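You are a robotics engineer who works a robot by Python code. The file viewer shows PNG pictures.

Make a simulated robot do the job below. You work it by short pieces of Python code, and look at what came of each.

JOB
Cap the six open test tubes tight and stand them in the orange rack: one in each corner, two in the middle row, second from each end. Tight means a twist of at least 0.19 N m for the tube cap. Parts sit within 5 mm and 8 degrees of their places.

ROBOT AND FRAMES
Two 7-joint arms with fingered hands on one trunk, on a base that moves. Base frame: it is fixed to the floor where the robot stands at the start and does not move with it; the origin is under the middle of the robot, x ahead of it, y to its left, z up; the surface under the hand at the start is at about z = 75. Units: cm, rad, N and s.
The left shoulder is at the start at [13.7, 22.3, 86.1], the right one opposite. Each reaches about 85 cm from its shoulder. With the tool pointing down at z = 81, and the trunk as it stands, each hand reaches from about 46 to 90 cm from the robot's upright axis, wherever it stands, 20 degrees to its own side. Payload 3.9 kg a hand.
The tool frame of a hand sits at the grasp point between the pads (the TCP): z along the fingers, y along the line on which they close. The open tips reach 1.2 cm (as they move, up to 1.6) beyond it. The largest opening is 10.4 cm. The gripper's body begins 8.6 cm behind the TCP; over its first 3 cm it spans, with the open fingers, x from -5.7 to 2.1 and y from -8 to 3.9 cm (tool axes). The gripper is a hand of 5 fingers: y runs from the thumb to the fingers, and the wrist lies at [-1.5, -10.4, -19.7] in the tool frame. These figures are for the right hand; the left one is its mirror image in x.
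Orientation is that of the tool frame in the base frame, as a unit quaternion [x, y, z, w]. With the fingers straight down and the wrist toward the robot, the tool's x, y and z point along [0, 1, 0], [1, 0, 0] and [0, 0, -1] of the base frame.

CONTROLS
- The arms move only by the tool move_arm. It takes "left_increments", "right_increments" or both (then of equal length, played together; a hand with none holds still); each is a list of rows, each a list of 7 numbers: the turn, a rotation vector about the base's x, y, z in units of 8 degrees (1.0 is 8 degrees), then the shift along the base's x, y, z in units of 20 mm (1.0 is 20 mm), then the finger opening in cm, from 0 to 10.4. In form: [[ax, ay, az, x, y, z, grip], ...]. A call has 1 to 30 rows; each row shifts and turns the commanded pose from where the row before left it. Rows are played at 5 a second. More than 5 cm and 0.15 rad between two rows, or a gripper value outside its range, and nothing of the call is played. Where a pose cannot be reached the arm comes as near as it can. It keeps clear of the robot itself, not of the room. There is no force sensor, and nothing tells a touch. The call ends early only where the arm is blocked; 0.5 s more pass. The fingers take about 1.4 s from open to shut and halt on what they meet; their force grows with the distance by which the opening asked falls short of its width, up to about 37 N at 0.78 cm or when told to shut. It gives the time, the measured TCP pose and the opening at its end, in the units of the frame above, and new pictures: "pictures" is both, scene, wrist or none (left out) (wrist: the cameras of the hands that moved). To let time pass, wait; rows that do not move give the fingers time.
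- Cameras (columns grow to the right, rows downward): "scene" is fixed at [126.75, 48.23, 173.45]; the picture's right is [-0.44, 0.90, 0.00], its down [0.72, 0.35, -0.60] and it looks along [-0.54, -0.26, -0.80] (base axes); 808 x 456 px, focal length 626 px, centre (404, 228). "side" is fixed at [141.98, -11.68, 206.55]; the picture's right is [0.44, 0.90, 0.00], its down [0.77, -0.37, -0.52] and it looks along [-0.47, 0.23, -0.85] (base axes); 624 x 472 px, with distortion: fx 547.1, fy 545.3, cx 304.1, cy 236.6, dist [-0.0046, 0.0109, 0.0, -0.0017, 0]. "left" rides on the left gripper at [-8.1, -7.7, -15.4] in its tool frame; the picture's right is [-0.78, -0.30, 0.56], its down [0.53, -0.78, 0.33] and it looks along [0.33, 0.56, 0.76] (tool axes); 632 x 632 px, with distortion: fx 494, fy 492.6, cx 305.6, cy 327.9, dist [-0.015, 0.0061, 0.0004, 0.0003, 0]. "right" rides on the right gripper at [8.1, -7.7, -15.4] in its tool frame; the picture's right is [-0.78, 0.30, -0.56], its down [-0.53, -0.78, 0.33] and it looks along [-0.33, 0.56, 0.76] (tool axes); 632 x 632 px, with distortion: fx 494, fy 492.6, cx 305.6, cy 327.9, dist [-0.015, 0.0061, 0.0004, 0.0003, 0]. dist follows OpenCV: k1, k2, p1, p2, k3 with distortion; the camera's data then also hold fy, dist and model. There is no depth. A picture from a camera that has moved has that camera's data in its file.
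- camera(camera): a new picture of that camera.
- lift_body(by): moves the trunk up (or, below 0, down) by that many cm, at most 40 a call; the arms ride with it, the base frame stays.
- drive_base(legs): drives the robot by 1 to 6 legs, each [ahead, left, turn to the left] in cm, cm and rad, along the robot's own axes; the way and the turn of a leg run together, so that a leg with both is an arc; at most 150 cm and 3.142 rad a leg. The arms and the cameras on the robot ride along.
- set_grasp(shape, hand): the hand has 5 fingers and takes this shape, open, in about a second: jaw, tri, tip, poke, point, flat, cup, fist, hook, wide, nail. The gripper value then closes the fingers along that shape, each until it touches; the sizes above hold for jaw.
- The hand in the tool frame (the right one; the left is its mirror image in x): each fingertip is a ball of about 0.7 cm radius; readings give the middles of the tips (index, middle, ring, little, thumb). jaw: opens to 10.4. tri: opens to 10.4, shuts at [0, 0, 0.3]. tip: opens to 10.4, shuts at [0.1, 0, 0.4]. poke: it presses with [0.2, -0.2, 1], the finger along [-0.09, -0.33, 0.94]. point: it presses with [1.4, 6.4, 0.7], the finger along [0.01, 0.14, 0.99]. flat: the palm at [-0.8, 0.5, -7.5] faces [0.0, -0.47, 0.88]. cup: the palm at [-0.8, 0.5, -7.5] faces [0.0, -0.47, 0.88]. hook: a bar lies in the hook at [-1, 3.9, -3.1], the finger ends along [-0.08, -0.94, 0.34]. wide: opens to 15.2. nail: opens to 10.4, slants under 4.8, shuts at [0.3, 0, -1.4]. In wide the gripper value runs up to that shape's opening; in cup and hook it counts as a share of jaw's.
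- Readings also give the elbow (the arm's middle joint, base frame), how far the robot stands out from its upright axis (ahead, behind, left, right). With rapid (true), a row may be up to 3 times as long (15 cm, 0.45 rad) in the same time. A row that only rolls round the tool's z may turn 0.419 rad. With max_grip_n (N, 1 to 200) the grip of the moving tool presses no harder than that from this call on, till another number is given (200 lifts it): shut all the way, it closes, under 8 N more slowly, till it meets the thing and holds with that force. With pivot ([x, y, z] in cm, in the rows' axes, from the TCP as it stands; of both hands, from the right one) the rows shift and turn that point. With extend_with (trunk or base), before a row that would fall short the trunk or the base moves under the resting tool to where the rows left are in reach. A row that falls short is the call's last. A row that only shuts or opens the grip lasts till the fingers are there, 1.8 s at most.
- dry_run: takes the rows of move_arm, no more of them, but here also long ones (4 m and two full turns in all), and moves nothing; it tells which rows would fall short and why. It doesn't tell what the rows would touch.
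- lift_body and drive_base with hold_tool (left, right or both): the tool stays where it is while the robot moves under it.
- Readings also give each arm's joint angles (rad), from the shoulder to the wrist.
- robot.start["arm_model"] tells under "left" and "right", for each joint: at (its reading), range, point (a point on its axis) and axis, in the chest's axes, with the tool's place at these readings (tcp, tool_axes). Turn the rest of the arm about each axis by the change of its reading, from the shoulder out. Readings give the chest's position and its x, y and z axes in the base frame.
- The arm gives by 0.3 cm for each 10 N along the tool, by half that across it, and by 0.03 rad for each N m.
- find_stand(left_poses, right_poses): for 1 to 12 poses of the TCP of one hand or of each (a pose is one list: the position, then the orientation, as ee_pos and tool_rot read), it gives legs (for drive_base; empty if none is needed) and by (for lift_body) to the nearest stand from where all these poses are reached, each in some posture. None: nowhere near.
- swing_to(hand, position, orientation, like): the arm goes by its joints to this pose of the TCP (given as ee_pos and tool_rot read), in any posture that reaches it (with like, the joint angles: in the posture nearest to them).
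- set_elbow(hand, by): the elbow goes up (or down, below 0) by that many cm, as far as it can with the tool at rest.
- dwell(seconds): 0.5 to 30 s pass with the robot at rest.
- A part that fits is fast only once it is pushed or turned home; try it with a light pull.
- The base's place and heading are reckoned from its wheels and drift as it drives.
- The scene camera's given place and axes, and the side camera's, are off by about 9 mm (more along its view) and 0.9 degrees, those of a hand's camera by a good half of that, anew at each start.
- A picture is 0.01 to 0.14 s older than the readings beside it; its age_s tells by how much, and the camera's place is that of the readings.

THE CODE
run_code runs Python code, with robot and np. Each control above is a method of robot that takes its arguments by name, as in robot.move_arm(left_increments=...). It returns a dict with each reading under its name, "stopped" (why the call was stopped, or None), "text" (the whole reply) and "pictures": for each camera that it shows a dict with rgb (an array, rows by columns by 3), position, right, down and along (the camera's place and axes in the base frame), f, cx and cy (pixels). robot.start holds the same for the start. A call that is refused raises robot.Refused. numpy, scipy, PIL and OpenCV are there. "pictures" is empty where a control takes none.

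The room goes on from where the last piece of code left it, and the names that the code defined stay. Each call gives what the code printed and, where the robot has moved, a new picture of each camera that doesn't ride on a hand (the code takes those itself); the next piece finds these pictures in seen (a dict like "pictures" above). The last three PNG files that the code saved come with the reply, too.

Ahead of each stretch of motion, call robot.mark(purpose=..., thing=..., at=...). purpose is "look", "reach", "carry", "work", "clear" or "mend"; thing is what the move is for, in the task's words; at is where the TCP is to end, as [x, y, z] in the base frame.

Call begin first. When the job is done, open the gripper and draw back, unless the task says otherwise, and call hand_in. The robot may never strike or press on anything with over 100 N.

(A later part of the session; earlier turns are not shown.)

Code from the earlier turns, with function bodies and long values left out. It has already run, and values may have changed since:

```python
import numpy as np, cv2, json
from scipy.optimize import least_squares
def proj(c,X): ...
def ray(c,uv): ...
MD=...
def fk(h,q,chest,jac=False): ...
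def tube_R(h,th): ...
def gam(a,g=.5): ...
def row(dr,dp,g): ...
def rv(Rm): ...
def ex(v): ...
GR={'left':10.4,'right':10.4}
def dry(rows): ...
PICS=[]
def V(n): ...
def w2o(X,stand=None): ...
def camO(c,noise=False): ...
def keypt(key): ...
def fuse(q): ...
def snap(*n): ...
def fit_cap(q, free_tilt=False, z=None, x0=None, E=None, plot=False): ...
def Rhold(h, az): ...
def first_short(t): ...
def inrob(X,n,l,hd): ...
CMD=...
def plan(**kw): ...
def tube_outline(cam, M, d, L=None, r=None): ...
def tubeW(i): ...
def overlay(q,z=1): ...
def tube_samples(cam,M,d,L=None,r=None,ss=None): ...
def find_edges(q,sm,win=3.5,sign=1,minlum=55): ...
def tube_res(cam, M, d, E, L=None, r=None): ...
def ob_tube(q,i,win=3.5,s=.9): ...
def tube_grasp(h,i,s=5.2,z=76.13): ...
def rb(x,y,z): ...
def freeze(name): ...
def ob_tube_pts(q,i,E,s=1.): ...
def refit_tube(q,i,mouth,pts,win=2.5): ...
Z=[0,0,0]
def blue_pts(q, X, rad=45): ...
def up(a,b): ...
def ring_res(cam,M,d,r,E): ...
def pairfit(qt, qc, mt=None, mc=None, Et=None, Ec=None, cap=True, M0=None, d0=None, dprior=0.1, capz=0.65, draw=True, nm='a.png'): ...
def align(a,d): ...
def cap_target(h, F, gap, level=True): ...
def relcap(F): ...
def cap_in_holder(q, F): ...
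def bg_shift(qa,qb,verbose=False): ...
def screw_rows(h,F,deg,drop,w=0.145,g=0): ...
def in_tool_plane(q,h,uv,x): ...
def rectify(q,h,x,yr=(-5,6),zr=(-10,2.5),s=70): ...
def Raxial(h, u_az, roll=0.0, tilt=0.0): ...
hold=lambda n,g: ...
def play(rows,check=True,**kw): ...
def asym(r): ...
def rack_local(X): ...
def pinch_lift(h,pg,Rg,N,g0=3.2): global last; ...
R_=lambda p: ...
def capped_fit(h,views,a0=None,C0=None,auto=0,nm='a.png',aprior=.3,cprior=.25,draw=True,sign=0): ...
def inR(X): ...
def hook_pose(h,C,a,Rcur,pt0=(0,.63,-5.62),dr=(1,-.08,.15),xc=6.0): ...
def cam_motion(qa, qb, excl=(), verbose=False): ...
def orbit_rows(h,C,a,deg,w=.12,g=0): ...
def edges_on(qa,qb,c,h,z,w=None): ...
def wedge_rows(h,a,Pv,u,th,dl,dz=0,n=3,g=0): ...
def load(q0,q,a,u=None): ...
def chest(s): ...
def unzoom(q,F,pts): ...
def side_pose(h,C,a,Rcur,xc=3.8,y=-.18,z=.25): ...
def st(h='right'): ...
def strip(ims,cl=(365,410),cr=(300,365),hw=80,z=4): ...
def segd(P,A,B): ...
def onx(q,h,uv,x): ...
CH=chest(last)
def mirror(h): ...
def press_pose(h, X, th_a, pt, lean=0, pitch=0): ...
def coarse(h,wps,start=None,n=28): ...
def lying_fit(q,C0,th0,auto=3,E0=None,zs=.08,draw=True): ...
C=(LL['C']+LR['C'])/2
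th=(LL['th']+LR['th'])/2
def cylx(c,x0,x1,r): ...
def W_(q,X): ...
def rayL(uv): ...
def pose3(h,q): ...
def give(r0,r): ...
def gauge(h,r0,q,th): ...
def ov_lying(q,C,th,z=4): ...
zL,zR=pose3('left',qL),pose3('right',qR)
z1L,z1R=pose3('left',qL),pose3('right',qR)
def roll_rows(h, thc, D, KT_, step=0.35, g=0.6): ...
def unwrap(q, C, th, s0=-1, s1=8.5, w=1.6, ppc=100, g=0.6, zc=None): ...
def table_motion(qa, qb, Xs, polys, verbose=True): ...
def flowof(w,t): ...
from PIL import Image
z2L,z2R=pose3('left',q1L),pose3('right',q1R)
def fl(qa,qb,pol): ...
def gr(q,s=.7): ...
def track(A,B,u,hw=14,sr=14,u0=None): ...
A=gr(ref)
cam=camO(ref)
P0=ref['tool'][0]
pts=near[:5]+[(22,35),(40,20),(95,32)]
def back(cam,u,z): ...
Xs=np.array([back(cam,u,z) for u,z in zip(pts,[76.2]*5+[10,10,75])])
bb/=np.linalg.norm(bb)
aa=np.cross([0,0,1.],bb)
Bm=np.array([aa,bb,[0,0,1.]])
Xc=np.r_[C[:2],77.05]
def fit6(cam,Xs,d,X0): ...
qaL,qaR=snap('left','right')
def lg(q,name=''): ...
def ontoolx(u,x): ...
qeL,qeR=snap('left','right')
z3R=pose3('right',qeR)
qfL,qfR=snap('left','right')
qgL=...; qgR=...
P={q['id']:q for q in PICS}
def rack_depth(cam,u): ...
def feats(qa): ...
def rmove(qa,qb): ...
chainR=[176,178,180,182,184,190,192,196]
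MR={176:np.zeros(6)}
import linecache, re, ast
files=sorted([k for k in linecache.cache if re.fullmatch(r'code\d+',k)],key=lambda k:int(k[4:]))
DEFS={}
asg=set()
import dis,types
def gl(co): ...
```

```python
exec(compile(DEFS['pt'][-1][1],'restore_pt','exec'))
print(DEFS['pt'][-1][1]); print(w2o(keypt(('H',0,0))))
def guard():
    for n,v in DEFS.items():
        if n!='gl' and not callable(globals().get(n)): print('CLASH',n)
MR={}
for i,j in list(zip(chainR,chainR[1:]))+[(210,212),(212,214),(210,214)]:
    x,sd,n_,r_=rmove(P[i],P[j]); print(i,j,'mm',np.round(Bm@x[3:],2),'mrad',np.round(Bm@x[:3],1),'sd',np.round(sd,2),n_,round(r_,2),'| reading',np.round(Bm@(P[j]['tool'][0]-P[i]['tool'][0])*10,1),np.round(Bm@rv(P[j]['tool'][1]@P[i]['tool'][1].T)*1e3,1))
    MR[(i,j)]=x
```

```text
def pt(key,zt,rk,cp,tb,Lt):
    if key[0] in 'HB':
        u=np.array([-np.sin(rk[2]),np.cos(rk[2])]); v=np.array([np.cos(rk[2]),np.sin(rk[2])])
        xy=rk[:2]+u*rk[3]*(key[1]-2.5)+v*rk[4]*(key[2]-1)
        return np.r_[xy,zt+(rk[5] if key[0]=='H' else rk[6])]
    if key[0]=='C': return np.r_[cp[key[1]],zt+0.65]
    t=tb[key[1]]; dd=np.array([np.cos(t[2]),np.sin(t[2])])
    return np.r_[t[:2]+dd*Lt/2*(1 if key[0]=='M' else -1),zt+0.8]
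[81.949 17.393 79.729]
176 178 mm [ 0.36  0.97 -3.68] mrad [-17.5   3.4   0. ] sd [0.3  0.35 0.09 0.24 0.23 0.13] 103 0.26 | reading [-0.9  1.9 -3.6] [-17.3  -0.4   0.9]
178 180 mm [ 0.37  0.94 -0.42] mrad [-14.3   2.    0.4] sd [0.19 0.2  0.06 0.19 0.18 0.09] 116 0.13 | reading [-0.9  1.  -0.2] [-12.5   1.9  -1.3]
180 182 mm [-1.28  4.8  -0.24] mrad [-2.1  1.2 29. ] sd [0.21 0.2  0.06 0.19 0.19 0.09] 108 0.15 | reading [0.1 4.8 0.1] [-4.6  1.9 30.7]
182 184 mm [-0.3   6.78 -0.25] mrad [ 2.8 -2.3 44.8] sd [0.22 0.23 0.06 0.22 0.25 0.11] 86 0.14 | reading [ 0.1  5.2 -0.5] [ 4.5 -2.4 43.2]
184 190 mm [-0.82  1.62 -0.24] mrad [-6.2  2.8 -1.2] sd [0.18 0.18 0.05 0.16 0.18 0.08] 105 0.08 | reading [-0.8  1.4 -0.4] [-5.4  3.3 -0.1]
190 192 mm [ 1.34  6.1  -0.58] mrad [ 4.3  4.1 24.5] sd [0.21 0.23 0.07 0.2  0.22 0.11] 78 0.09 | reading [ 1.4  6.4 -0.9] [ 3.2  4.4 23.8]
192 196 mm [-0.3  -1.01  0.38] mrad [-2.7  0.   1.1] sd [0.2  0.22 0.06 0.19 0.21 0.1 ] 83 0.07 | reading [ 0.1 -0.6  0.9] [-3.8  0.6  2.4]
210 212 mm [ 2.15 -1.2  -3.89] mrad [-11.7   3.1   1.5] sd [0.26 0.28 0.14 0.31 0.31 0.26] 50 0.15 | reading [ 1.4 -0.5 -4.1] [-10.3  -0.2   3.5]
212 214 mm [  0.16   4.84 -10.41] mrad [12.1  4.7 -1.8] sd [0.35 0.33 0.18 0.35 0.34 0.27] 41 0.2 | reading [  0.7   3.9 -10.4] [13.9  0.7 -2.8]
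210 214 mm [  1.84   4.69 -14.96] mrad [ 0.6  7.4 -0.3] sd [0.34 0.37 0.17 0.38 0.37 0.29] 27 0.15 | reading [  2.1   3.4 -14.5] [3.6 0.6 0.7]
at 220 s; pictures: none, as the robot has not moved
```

```python
def after(cp,cR,rows):
    for r in rows: cp=cp+np.array(r[3:6])*2; cR=ex(np.array(r[:3])*np.radians(8))@cR
    return cp,cR
keep=CMD['right']
CMD['right']=(z1R['cp'],z1R['cR']); c182=after(*CMD['right'],roll_rows('right',th,.6,(.75,2.75,-2.82))[0]['right'])
CMD['right']=(z2R['cp'],z2R['cR']); c192=after(*CMD['right'],roll_rows('right',th+1.2/17,.5,(.75,1.85,-2.82),step=.25)[0]['right'])
CMD['right']=keep
c184=(z2R['cp']+[0,0,.55],z2R['cR'])
ST=[]  # hand, id, give(6: mm, mrad), contact prior, partner
xl={}
for i in [175,179,181,183,189,191,195,197,209,211]:
    B=gr(P[i]); d=np.array([track(A,B,u,hw=13 if u[0]>200 else 10)[0]-u for u in pts]); xl[i]=fit6(cam,Xs,d,P0).x
for i,c in [(179,z1L),(181,z1L),(183,z1L),(189,z2L),(191,z2L),(197,z2L)]:
    x=xl[i]-xl[175]; ST.append(('left',i,np.r_[x[3:]-(c['cp']-zL['cp'])*10,x[:3]]))
cum=np.zeros(6); cm={180:(z1R['cp'],z1R['cR']),182:c182,184:c184,190:(z2R['cp'],z2R['cR']),192:c192}
for i,j in zip(chainR,chainR[1:]):
    cum=cum+MR[(i,j)]
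    if j in cm:
        rd=np.r_[(P[j]['tool'][0]-P[176]['tool'][0])*10,rv(P[j]['tool'][1]@P[176]['tool'][1].T)*1e3]; x=np.r_[(cum[3:]+rd[:3])/2,(cum[:3]+rd[3:])/2]
        ST.append(('right',j,x-np.r_[(cm[j][0]-zR['cp'])*10,rv(cm[j][1]@zR['cR'].T)*1e3]))
x=MR[(210,212)]; ST.append(('right',212,np.r_[x[3:]-(np.array([68.841,18.155,76.609])-z3R['cp'])*10,x[:3]]))
for h_,i,g_ in ST: print(h_,i,np.round(Bm@g_[:3],1),np.round(Bm@g_[3:],1))
NT={179:72,181:72,183:72,189:98,191:98,197:46,180:72,182:72,184:72,190:98,192:98,212:33}
def trunk(N,p):
    w=np.array([.26,-.965,0])*6e-5*N; return np.r_[(np.array([-.006,-.0013,.0017])*N+np.cross(w,p-CH[0]))*10,w*1e3]
print(trunk(100,P0))
JJ={}
for h_,i,_ in ST:
    J=fk(h_,P[i]['state'][h_+'_joint angles'],CH,jac=True)[3].copy(); J[:3]/=100; JJ[i]=J
tubeb={180:0,182:.12,184:.1,190:.1,192:.15}
def contact(h_,i):
    p,Rm=P[i]['tool']
    if h_=='left': return np.r_[(C+bb*.05)[:2],76.0]-p   # point on the axis; the axial moment is the twist
    if i==212: return np.r_[(C-aa*7.45+bb*.2)[:2],75.85]-p
    return np.r_[(C-aa*8.2+bb*tubeb[i])[:2],75.85]-p
def model(x,show=False):
    Kc=np.exp(x[:7]); kap=x[7]; offs={'left':x[8:10],'right':x[10:12]}; r=[(x[:7]-np.log([.5,.5,.5,.5,1,1,1]))/1.5,[(kap-.5)/.6],x[8:12]/.15]; Fb={}
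    for k,(h_,i,g_) in enumerate(ST):
        F=Bm.T@x[12+3*k:15+3*k]; o=offs[h_] if i!=212 else np.zeros(2); rr=(contact(h_,i)+aa*o[0]+bb*o[1]+[0,0,.97 if h_=='left' else .8])/100
        W=np.r_[F,np.cross(rr,F)]; z=P[i]['tool'][1][:,2]; J=JJ[i]
        y=np.r_[.15*F+.15*z*(z@F),30*W[3:]]+J@(Kc*(J.T@W))+kap*trunk(NT[i],P[i]['tool'][0])
        e=np.r_[Bm@(y-g_)[:3],Bm@(y-g_)[3:]]; r.append(e/([.25,.25,.3,.7,2.5,.7] if h_=='left' else [.6,.6,.5,1.3,2,1.5])); Fb[i]=x[13+3*k]
        if i in(179,180,197): r.append([x[13+3*k]/2.5])
        if i==212: r.append([x[13+3*k]/5])
        if show: print(h_,i,'F',np.round(x[12+3*k:15+3*k],1),'res',np.round(e,1))
    for i in(181,183,189,191): r.append([((Fb[i]-Fb[179])*1.94+(Fb[i+1]-Fb[180])*1.6)/6])
    return np.concatenate(r)
x0=np.r_[np.log([.5]*7),.5,np.zeros(4),np.tile([0,0,35.],len(ST))]
s=least_squares(model,x0); print(s.cost,len(s.fun),'K Nm/rad',np.round(1000/np.exp(s.x[:7])),'kappa',s.x[7],s.x[8:12]); model(s.x,True)
print(np.round(np.sqrt(np.diag(np.linalg.inv(s.jac.T@s.jac)))[:30],2))
```

```text
left 179 [-1.7 -1.7 10.7] [  7.5 -30.5   1. ]
left 181 [-1.6 -0.1 10.8] [  9.3 -32.    4.4]
left 183 [-1.8 -0.4 11. ] [ 11.2 -32.2   7.1]
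left 189 [-1.6 -1.5 15.1] [ 18.  -42.3   4.1]
left 191 [-2.7 -0.7 14.9] [ 18.9 -40.    8.2]
left 197 [-2.2 -2.8 14.9] [ 17.6 -40.   -0.2]
right 180 [-0.5  2.4 12.9] [-30.8   3.5   0. ]
right 182 [-0.3  0.8 12.8] [-34.1   5.2  -5.5]
right 184 [ 0.1  0.4 12.4] [-30.4   3.3   3.3]
right 190 [-0.7  2.  17.6] [-36.3   6.2   2.6]
right 192 [ 0.6  2.9 16.8] [-32.6  10.8  -2.7]
right 212 [ 2.3  3.5 11.1] [-11.7   3.1   1.5]
[-3.264 -0.563  3.802  1.56  -5.79   0.   ]
46.4769405310894 92 K Nm/rad [3000. 6543.  444.  739. 1160. 1419.  968.] kappa 0.8164756253244861 [-0.153  0.166  0.091  0.111]
left 179 F [ 1.3  0.6 14.5] res [-0.  -0.3 -0.2  1.3  4.2  0.2]
left 181 F [ 2.3  4.1 15.1] res [-0.1 -0.5 -0.5  2.1  4.8  0.5]
left 183 F [ 2.3  5.  15.9] res [-0.2  0.1 -0.2  1.3  3.8 -0.8]
left 189 F [ 5.9  5.4 23.7] res [ 0.1  0.1  0.3 -0.9  0.2  0.3]
left 191 F [ 3.9  7.1 22.8] res [ 0.1  0.2  0.4 -1.1  0.4 -0.1]
left 197 F [ 7.   1.9 25.6] res [-0.1  0.3  0.  -0.6 -3.6 -0.6]
right 180 F [-1.7 -4.7 16.4] res [ 0.6  0.3  0.   0.3 -0.3 -1.5]
right 182 F [ -4.8 -10.9  18.9] res [-1.   0.2  0.2  0.8  0.2  3. ]
right 184 F [ -2.2 -11.9  19.2] res [ 0.5 -0.2  0.1  0.4  1.8 -1.4]
right 190 F [ -3.6 -11.5  24.4] res [ 0.8  0.1 -0.3 -0.9  0.8 -2.5]
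right 192 F [ -3.9 -10.   24. ] res [-0.7 -0.4  0.4  0.6 -4.4  2.2]
right 212 F [ 2.3 -5.  17.8] res [ 0.2 -0.5 -0.2 -1.6 -1.7  0.3]
[0.24 1.23 0.18 0.28 0.66 1.05 1.45 0.07 0.13 0.11 0.12 0.13 0.93 0.68 1.03 0.85 0.65 0.95 0.88 0.66 0.97 1.11 0.9  1.31 1.12 0.84 1.28 1.31 1.04 1.41]
at 220 s; pictures: none, as the robot has not moved
```

```python
np.set_printoptions(precision=2,suppress=True,linewidth=160)
print(MD['left']['p'],MD['left']['a'],MD['left']['tcp'])
for h_,i0,i1,dc in[('left',175,197,z2L['cp']-zL['cp']),('left',175,179,z1L['cp']-zL['cp']),('right',176,180,z1R['cp']-zR['cp']),('right',210,212,np.array([68.841,18.155,76.609])-z3R['cp'])]:
    q0=np.array(P[i0]['state'][h_+'_joint angles']); q1=np.array(P[i1]['state'][h_+'_joint angles'])
    p,Rm,ps,J=fk(h_,q0,CH,jac=True); J=J.copy(); J[:3]/=100; nul=np.linalg.svd(J)[2][-1]
    dqc=np.linalg.pinv(J)@np.r_[dc/100,Z]; rr=contact(h_,i1)/100; W=np.r_[0,0,1,np.cross(rr,[0,0,1.])]
    z=Rm[:,2]; adm=np.r_[(.15*W[:3]+.15*z*z[2]),30*W[3:]]
    print(h_,i1); print(' defl mrad',(q1-q0-dqc)*1e3); print(' tau per 40N',40*J.T@W); print(' adm 40N',40*np.linalg.pinv(J)@adm); print(' null',nul)
    print(' joints in tool frame',[np.round(Rm.T@(v-p),1).tolist() for v in ps[4:]],'axes',np.round(Rm.T@J[3:,4:],2).T.tolist())
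```

```text
[[ 3.67 15.24 -0.02]
 [ 3.67 22.19 -0.02]
 [ 4.32 31.27  3.69]
 [ 5.77 51.7  14.2 ]
 [ 5.38 48.89 23.66]
 [ 4.29 39.18 41.76]
 [ 9.25 39.19 39.37]] [[ 0.   -1.   -0.  ]
 [-0.98 -0.    0.18]
 [-0.07 -0.92 -0.38]
 [ 1.   -0.08  0.02]
 [ 0.05  0.47 -0.88]
 [-0.23 -0.85 -0.47]
 [-0.9  -0.    0.43]] [22.62 37.71 29.02]
left 197
 defl mrad [ 12.96  20.51   6.66  34.12  22.66  15.47 -22.74]
 tau per 40N [13.14 -3.21 12.89  6.64  4.01  0.01 -0.37]
 adm 40N [11.2  34.37 12.29 48.87 -1.06 15.38 -9.04]
 null [-0.38  0.1   0.6  -0.   -0.56 -0.31  0.27]
 joints in tool frame [[-13.9, -17.7, -31.2], [1.5, -10.4, -19.7], [1.5, -7.1, -15.3]] axes [[-0.75, -0.36, -0.56], [0.07, 0.8, -0.6], [-0.0, -0.6, -0.8]]
left 179
 defl mrad [ 13.62   9.4   -3.83  19.05  21.39  15.24 -20.58]
 tau per 40N [13.13 -3.23 12.93  6.67  4.03  0.03 -0.38]
 adm 40N [ 10.32  34.9   13.25  48.49  -0.07  15.01 -10.96]
 null [-0.38  0.1   0.6  -0.   -0.56 -0.31  0.27]
 joints in tool frame [[-13.9, -17.7, -31.2], [1.5, -10.4, -19.7], [1.5, -7.1, -15.3]] axes [[-0.75, -0.36, -0.56], [0.07, 0.8, -0.6], [-0.0, -0.6, -0.8]]
right 180
 defl mrad [-20.19  18.23  46.31  10.84  14.54 -12.79 -38.48]
 tau per 40N [15.72 -3.5  14.99  7.36 -1.47 -3.83  0.62]
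 adm 40N [  7.99  27.76  11.69  33.24  -1.89 -12.89   5.51]
 null [ 0.38 -0.11 -0.51  0.   -0.33 -0.12  0.67]
 joints in tool frame [[-8.7, -26.7, -30.0], [-1.5, -10.4, -19.7], [-1.5, -7.1, -15.3]] axes [[0.35, 0.79, 0.5], [0.69, -0.58, 0.44], [-0.0, 0.6, 0.8]]
right 212
 defl mrad [16.94  0.53  6.03 10.96 14.77  3.64 -2.91]
 tau per 40N [15.71 -1.53 14.3   3.4  -0.76 -3.21  0.3 ]
 adm 40N [23.3  11.25  5.64 28.53 10.11 12.42  2.63]
 null [ 0.42 -0.2  -0.57  0.   -0.14 -0.35  0.56]
 joints in tool frame [[-8.2, -27.6, -28.8], [-1.5, -10.4, -19.7], [-1.5, -7.1, -15.3]] axes [[0.33, 0.84, 0.44], [0.78, -0.5, 0.38], [-0.0, 0.6, 0.8]]
at 220 s; pictures: none, as the robot has not moved
```

```python
idsR=[174,176,178,180,182,184,190,192,196,198,210,214]
out=[]
for i in idsR:
    q=P[i]; im=unwrap(q,C,th,s0=-.8,s1=6.2,w=1.4,ppc=90).mean(2).astype(np.float32)
    hp=np.clip((im-cv2.blur(im,(41,1)))*5+128,0,255)
    t=im.copy(); t[:,int(3.4*90):]=.5*t[:,int(3.4*90):]+.5*hp[:,int(3.4*90):]
    t=np.dstack([t]*3).astype(np.uint8); v=camO(q)['position']-(C-aa*4); ang=np.degrees(np.arctan2(v@bb,v[2]))
    cv2.putText(t,'%d view %.1f'%(i,ang),(250,20),0,.6,(255,0,0),2)
    for y in range(0,252,18): cv2.line(t,(620,y),(630,y),(255,0,0),1)
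    out.append(t)
Image.fromarray(np.concatenate([np.concatenate(out[k:k+3],1) for k in range(0,12,3)],0)).save('u.png')
out=[]
for i in idsR[:9]:
    q=P[i]; cq=camO(q); v=C-cq['position']; n_=np.cross(aa,v); n_/=np.linalg.norm(n_)
    S_,T_=np.meshgrid(np.arange(-.9,.9,1/200),np.arange(-1.3,1.3,1/200)); X_=C-aa*S_[...,None]+n_*T_[...,None]; u_=proj(cq,X_.reshape(-1,3)).reshape(*S_.shape,2)-.5
    im=cv2.remap(q['rgb'],u_[...,0].astype(np.float32),u_[...,1].astype(np.float32),cv2.INTER_CUBIC).astype(float)[...,2]
    m=np.percentile(im[380:440,120:260],50); out.append(np.clip((cv2.blur(im,(31,1))-m)*7+128,0,255).astype(np.uint8))
Image.fromarray(np.concatenate([np.concatenate(out[:5],1),np.concatenate(out[4:9],1)],0)).save('c.png')
```

```text
at 220 s; pictures: u.png, c.png
```

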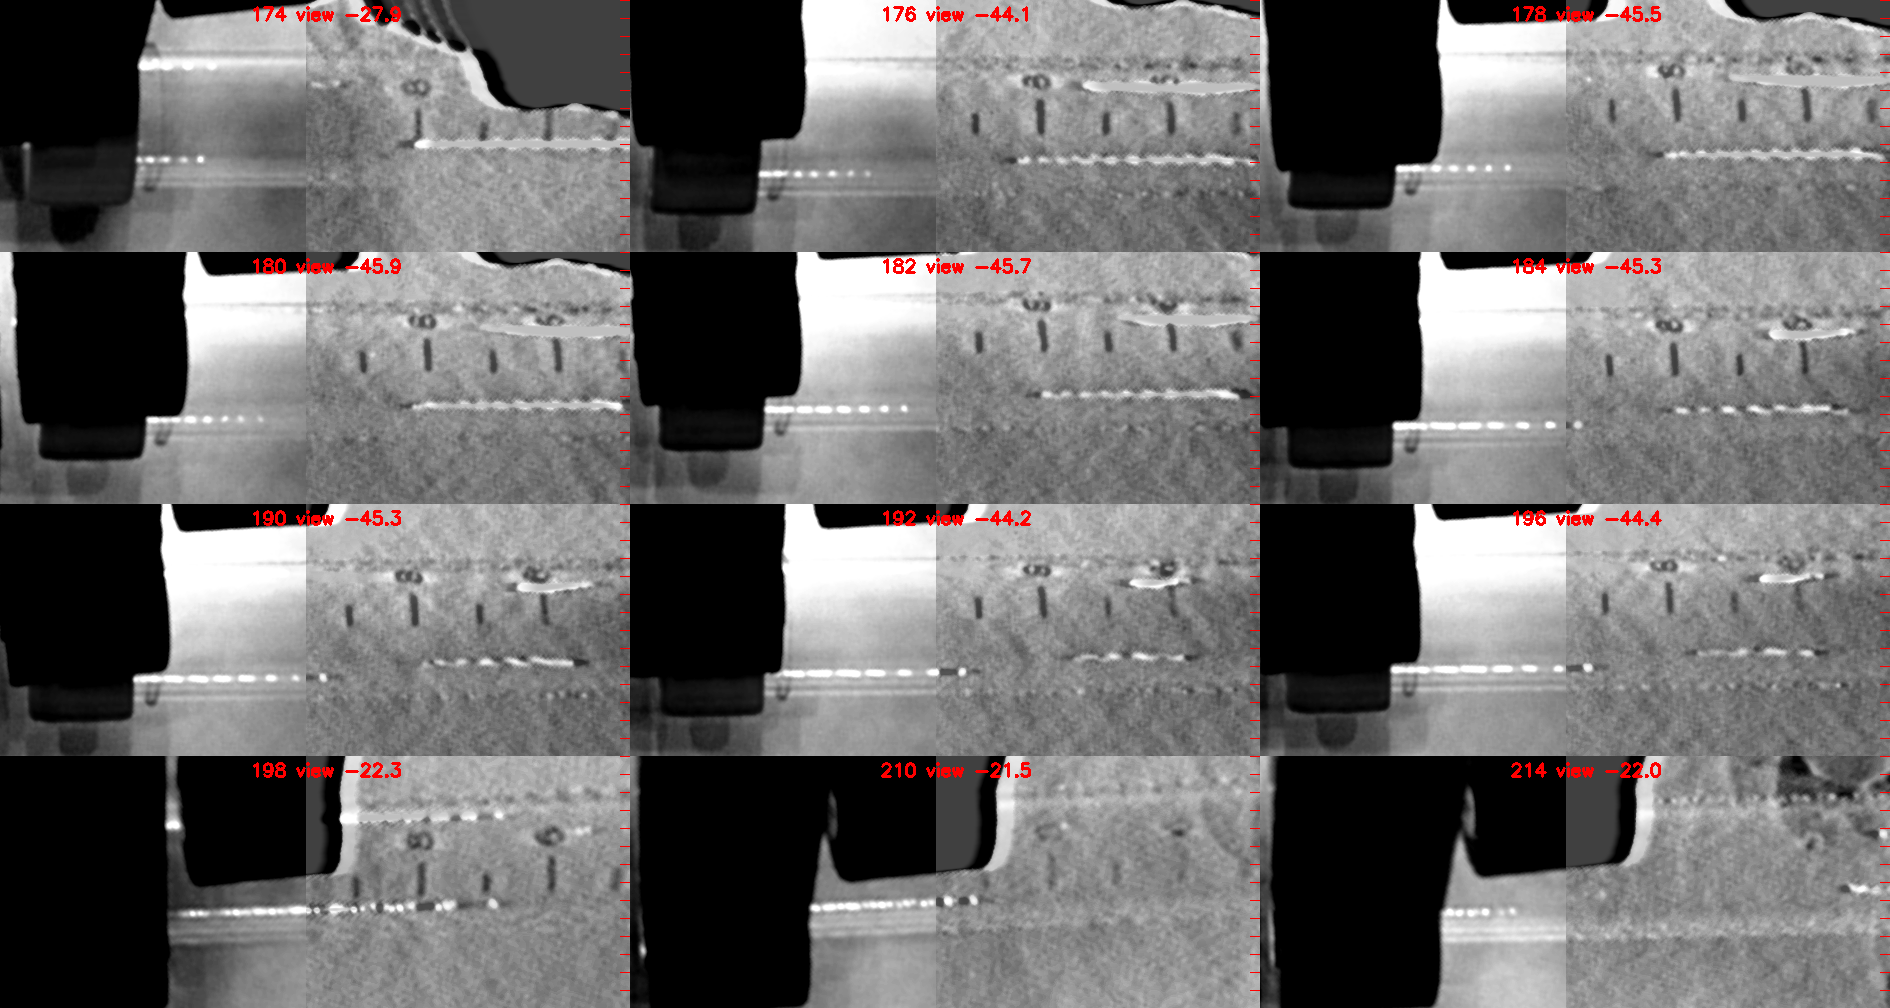

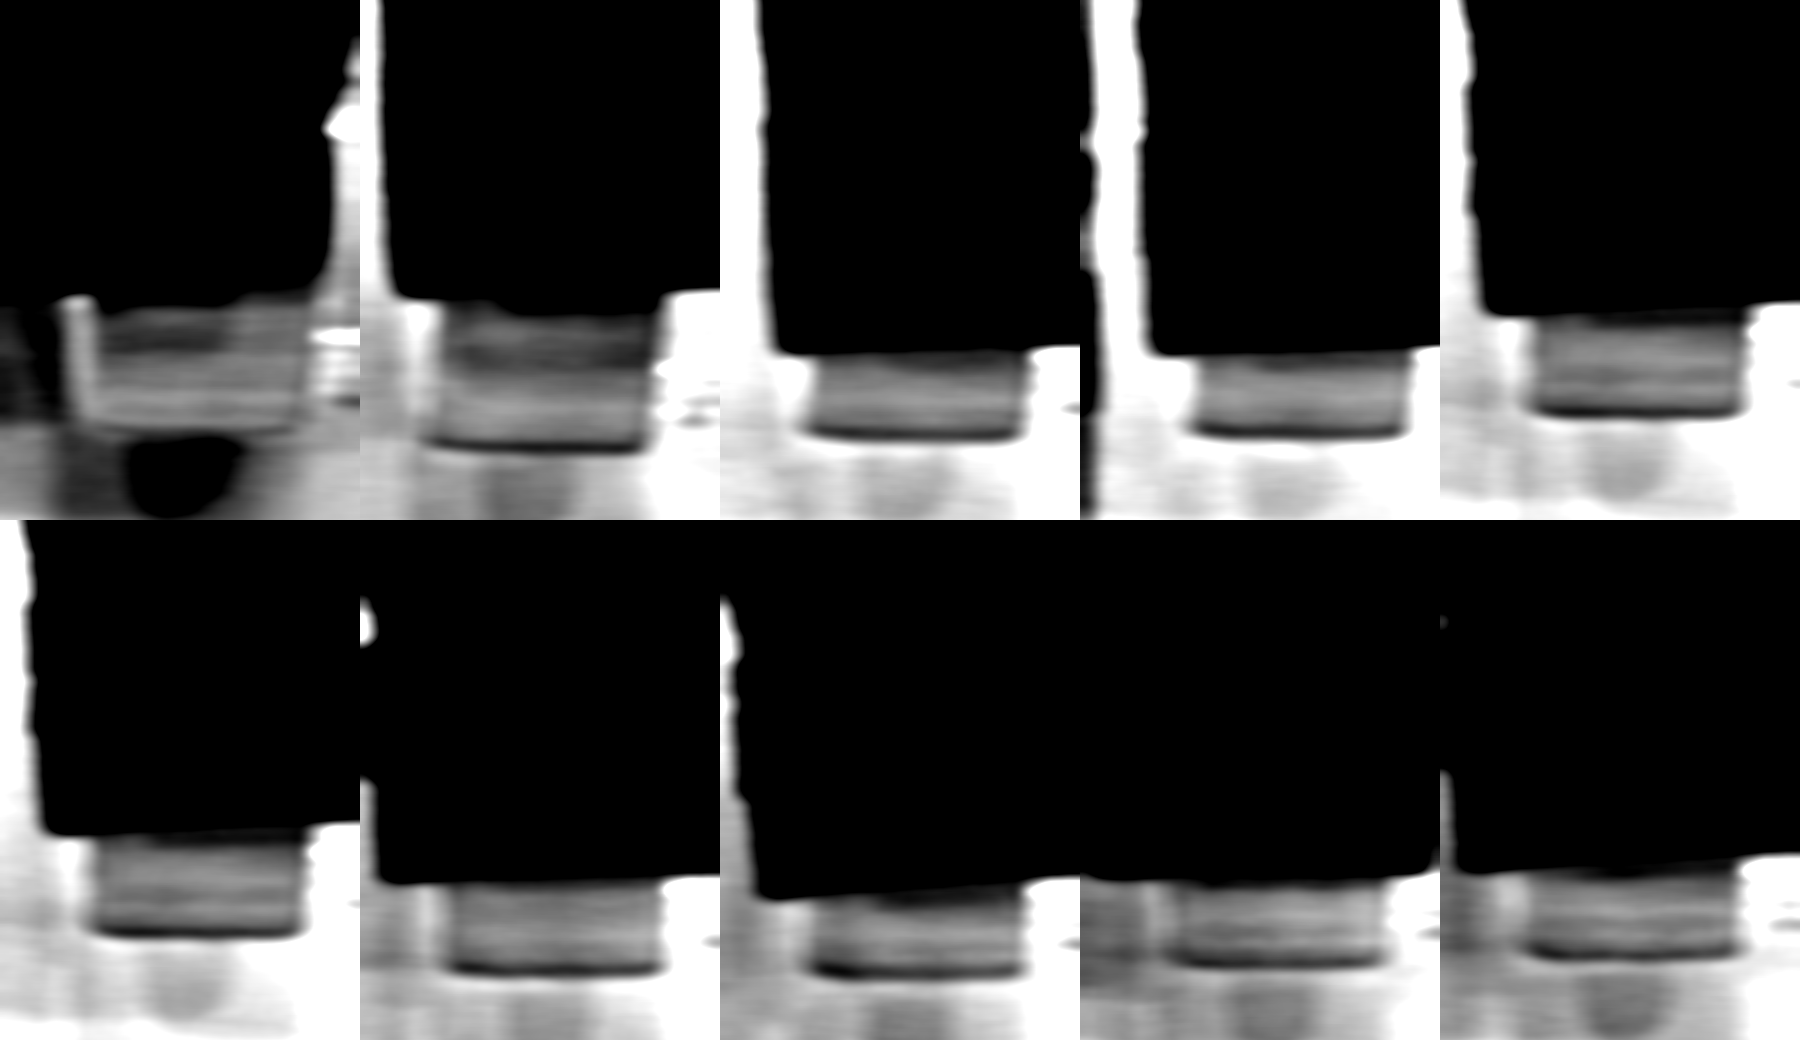

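```python
p,Rm=CMD['right']; R0=tube_R('right',th)@ex(np.array([np.radians(-8),0,0]))
pu=np.r_[(C-aa*9.4-bb*.5)[:2],80.3]
robot.mark(purpose='mend',thing='test tube (change back to the knuckle to tighten it)',at=[float(v) for v in pu])
rows,S=plan(v=1.6,right=[(p+[0,0,2.2],Rm,3.4),(pu,R0,3.4)])
rows['right']=[row(Z,[0,0,.1],3.2),row(Z,[0,0,.1],3.4)]+[r[:6]+[3.4] for r in rows['right']]
play(rows,free=False)
last=robot.set_grasp(shape='hook',hand='right'); GR['right']=10.4
qhL,qhR=snap('left','right'); lg(qhL,'free')
KT2=(.75,2.3,-2.82); KC=(-2.9,1.85,-2.85)
Xp=C-aa*8.2+bb*.2; Xp[2]=75.85; al=np.radians(20); Xp=Xp+.8*(np.cos(al)*np.array([0,0,1.])-np.sin(al)*bb)
pw,Rw=press_pose('right',Xp,th,KT2,5,-25)
pl,Rl=CMD['left']; v=Rl[:,0]*np.radians(-18); Cax=np.r_[C[:2],76.02]-[0,0,1.5]
pl2,Rl2=Cax+ex(v)@(pl-Cax),ex(v)@Rl
print(pw,pl2)
rows,S=plan(v=.6,right=[(pw+[0,0,.6],Rw,.6)],left=[(pl2,Rl2,.6)]); print(len(rows['right']),dry(rows))
Image.fromarray(unwrap(qhR,C,th,s1=10)).resize((1650,480)).save('u.png')
```

```text
right err [ 0.02 -0.17  0.1 ] [-0. -0. -0.]
free left contact pt mm [-1.11 -2.26 -0.47] rot mrad [ 6.6 -7.2 -6.1] cost 2.5 [27.01, 9.79, 121.02]
[70.52 17.43 73.15] [59.54 22.89 71.91]
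14 every row is in reach
at 223 s; pictures: scene, side, u.png
```

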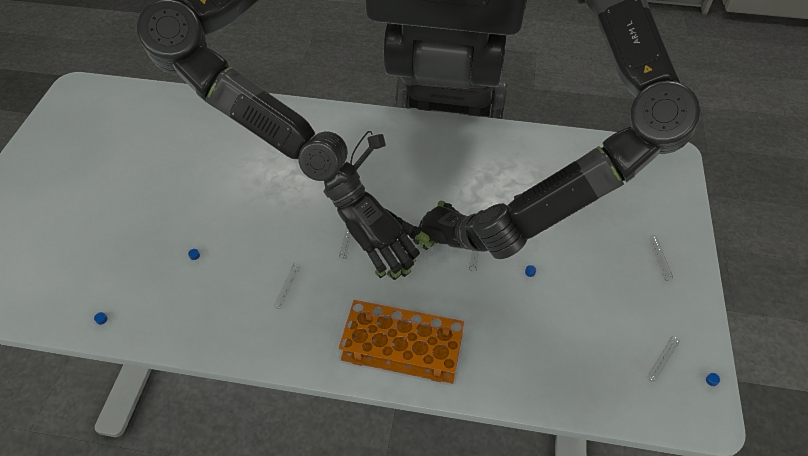

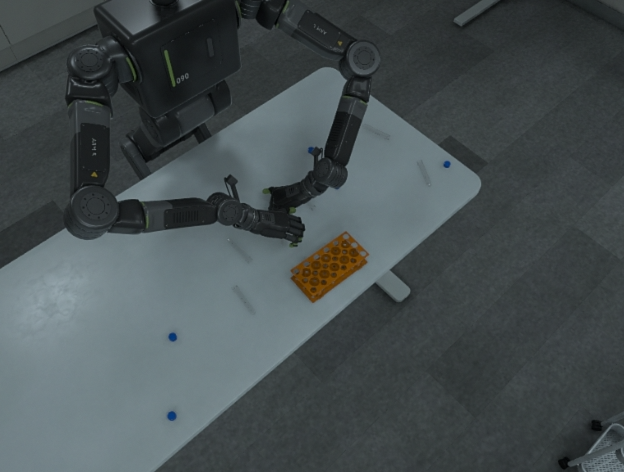

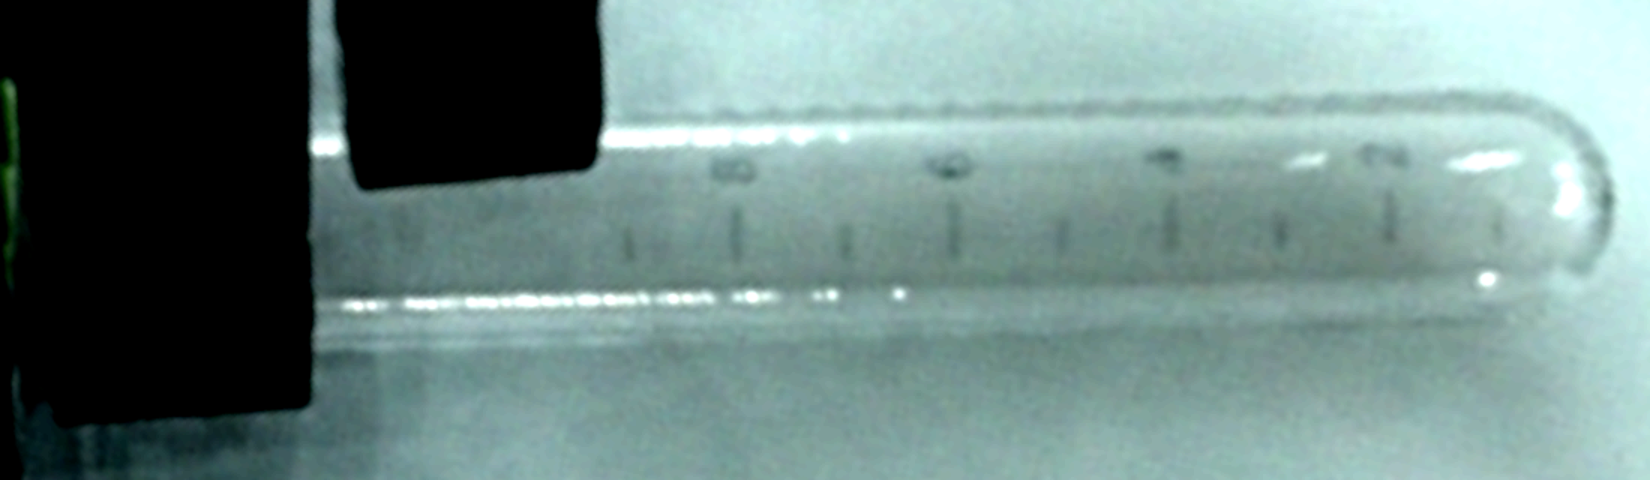

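```python
pw=pw-bb*.2
robot.mark(purpose='reach',thing='test tube (knuckle on it to tighten the cap)',at=[float(v) for v in pw+[0,0,.6]])
r1,S=plan(v=.36,right=[(pw+[0,0,3.2],Rw,.6)],left=[(pl,Rl,.6)]); print(len(r1['right']))
e1=after(*CMD['right'],r1['right'])
r2,S=plan(v=.5,start={'right':e1,'left':CMD['left']},right=[(pw+[0,0,.6],Rw,.6)],left=[(pl2,Rl2,.6)]); print(len(r2['right']))
rows={h_:[r[:6]+[.6] for r in r1[h_]+r2[h_]] for h_ in('left','right')}
play(rows,free=False)
qiL,qiR=snap('left','right'); s=qiR['state']; print(s['time'],s['right_fingertips'],s['right_grip_width'],s['left_fingertips'])
Image.fromarray(np.concatenate([gam(qiL['rgb'],.7),gam(qiR['rgb'],.7)],1)).resize((1896,948),Image.LANCZOS).save('h.png')
Image.fromarray(unwrap(qiR,C,th,s1=10)).resize((1650,480)).save('u.png')
```

```text
14
7
   left err [0.37 0.09 1.43] [-0.03 -0.03  0.  ]
   right err [-0.03  0.02 -0.15] [-0.  0.  0.]
227.4 [[0.76, 0.06, -5.17], [-0.99, 0.06, -4.87], [-2.7, -0.23, -5.44], [-4.34, -0.31, -6.19], [5.0, 4.87, -4.12]] 0.24 [[-0.8, 0.22, -5.25], [0.95, 0.28, -4.88], [2.69, -0.07, -5.39], [4.43, -0.3, -6.23], [-4.91, 4.76, -4.21]]
at 227 s; pictures: scene, side, h.png, u.png
```

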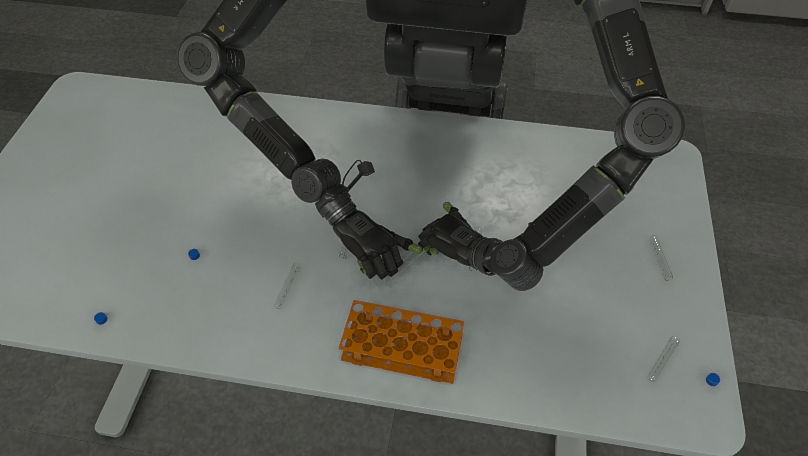

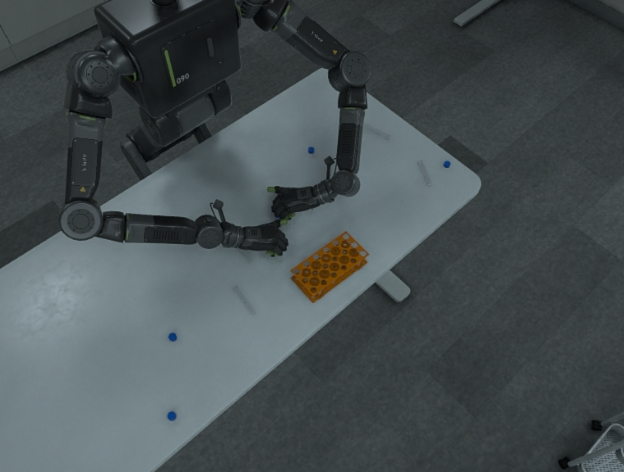

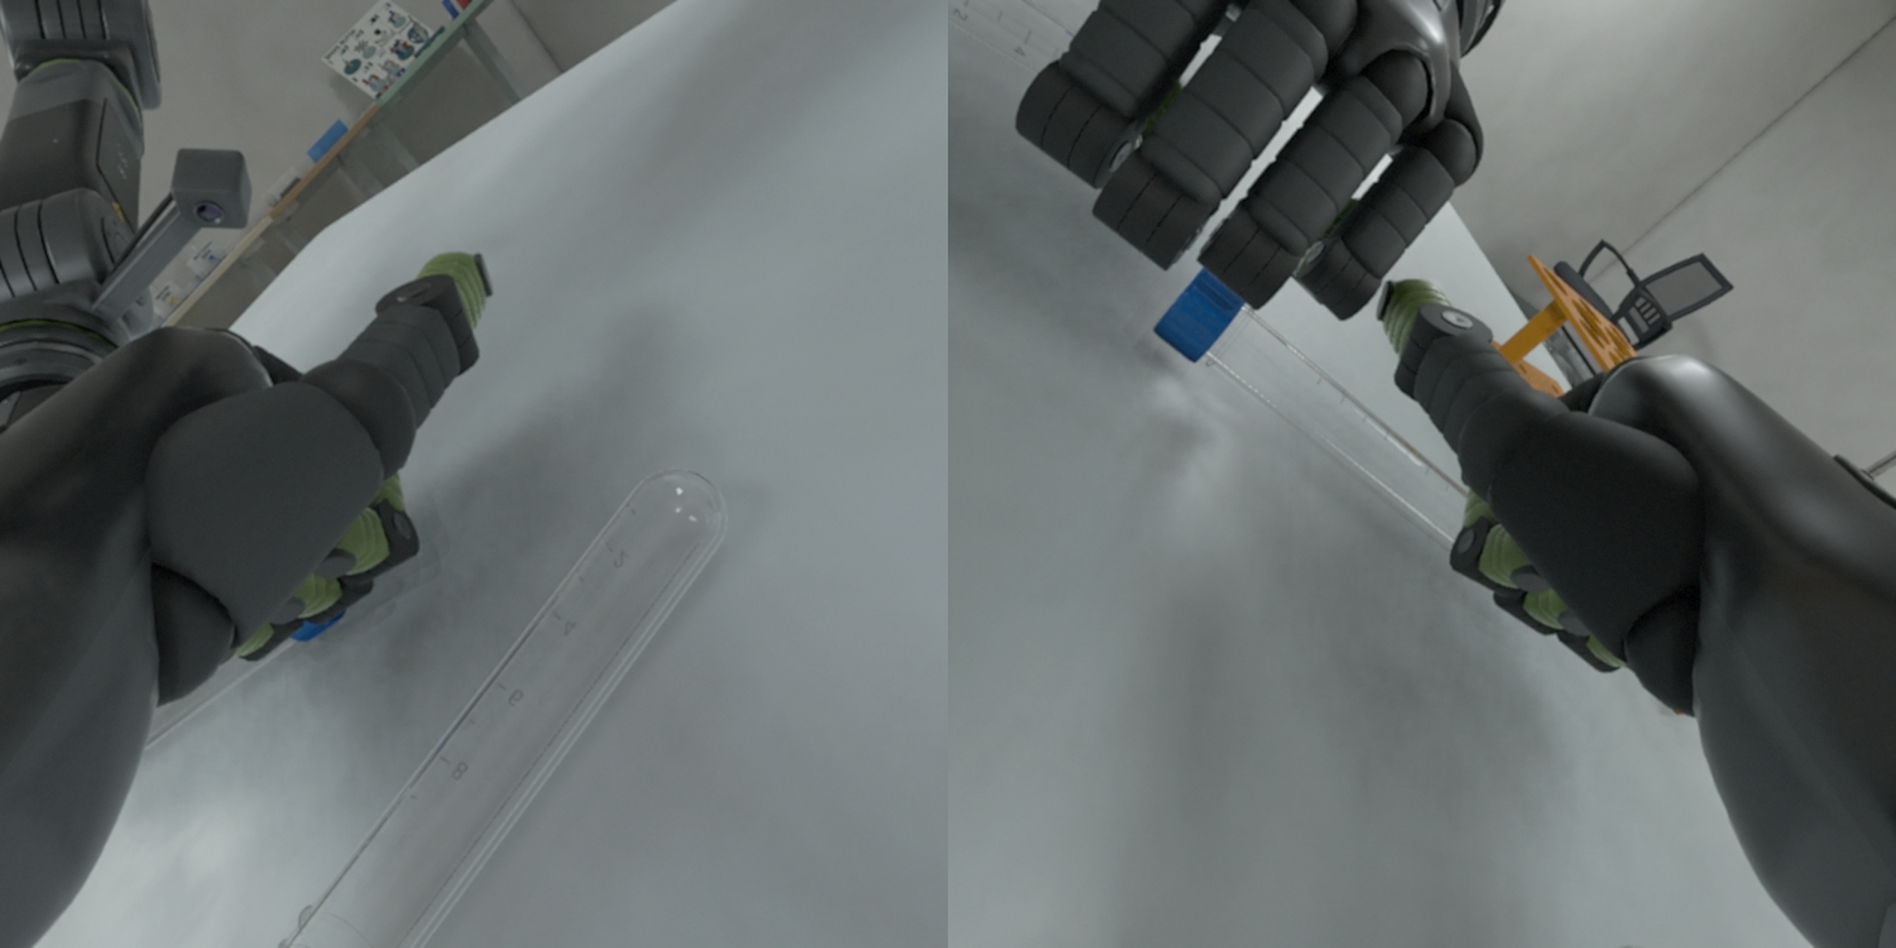

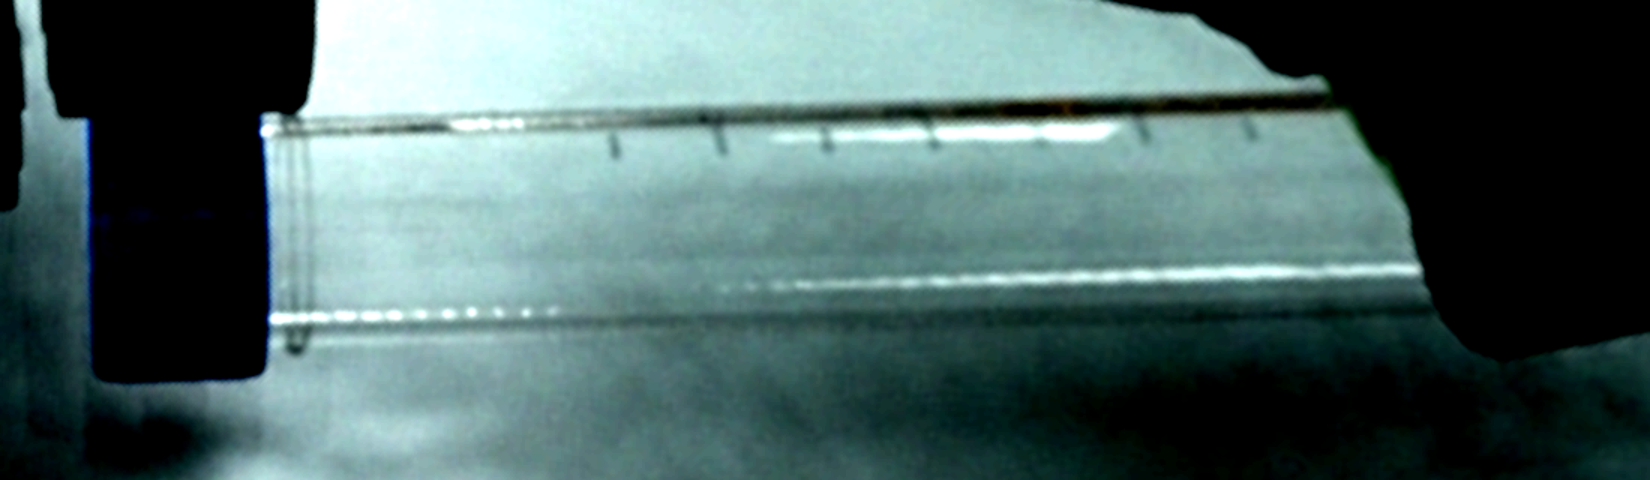

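```python
class Gauge:
    def __init__(s,q,near,far,X0,zn=76.2):
        s.q=q; s.A=gr(q); s.cam=camO(q); s.pts=near+far; s.n=len(near); s.X0=X0
        s.Xs=np.array([back(s.cam,u,zn) for u in near]+[(lambda t,d:t+d*300)(*ray(s.cam,np.array(u,float))) for u in far])
    def __call__(s,q,name='',B_=None):
        B=gr(q); tr=[track(s.A,B,u,hw=13 if k<s.n else 10,sr=22) for k,u in enumerate(s.pts)]; ok=np.array([t[1]>.6 for t in tr])
        d=np.array([t[0]-u for t,u in zip(tr,s.pts)]); f=fit6(s.cam,s.Xs[ok],d[ok],s.X0); B_=Bm if B_ is None else B_
        print(name,q['name'],'contact mm',np.round(B_@f.x[3:],2),'rot mrad',np.round(B_@f.x[:3],1),'cost %.1f'%f.cost,ok.sum()); return f.x
G1=Gauge(qiL,[(452,330),(412,368),(377,416),(343,463),(305,512),(203,612)],[(250,12),(235,42),(262,45),(280,25),(305,8),(218,95),(192,127),(136,173),(112,200)],Xc)
z4R=pose3('right',qiR); z4L=pose3('left',qiL)
robot.mark(purpose='work',thing='tube cap (tighten by rolling the tube on the table)',at=[float(v) for v in CMD['right'][0]+bb*.6+[0,0,-2.6]])
play({'right':[row(Z,[0,0,z],.6) for z in(-.4,-.55,-.55,-.55,-.5)]},free=False)
qjL,qjR=snap('left','right'); G1(qjL,'pressed'); gauge('right',z4R,qjR,th)
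fw=bb*np.cos(al)+np.array([0,0,np.sin(al)*.5])
play({'right':[row(Z,fw*.3,.6)]*2},free=False)
qkL,qkR=snap('left','right'); G1(qkL,'rolled'); gauge('right',z4R,qkR,th); print(last['right_fingertips'][:2],last['left_fingertips'][2])
Image.fromarray(np.concatenate([unwrap(q,C,th,s1=10) for q in (qiR,qjR,qkR)],0)).resize((1650,1440)).save('u.png')
Image.fromarray(np.concatenate([gam(qkL['rgb'],.7),gam(qkR['rgb'],.7)],1)).resize((1896,948),Image.LANCZOS).save('h.png')
```

```text
right err [-0.14  0.23  1.54] [ 0.04 -0.    0.01]
pressed left contact mm [-0.28 -1.21  0.32] rot mrad [-3.1  1.8  1.2] cost 229.4 14
  right give mm (along, across, up) [ 0.6  0.9 15.9] turn mrad [-38.1   9.1   5.7]
   right err [0.14 0.19 1.66] [ 0.04 -0.    0.01]
rolled left contact mm [-0.01  0.22  0.05] rot mrad [-0.1 -1.4  2.8] cost 269.7 14
  right give mm (along, across, up) [-0.7  1.4 17.4] turn mrad [-39.9  10.5   6.3]
[[0.63, 0.15, -5.31], [-0.99, 0.06, -4.87]] [2.75, -0.3, -5.53]
at 230 s; pictures: scene, side, u.png, h.png
```

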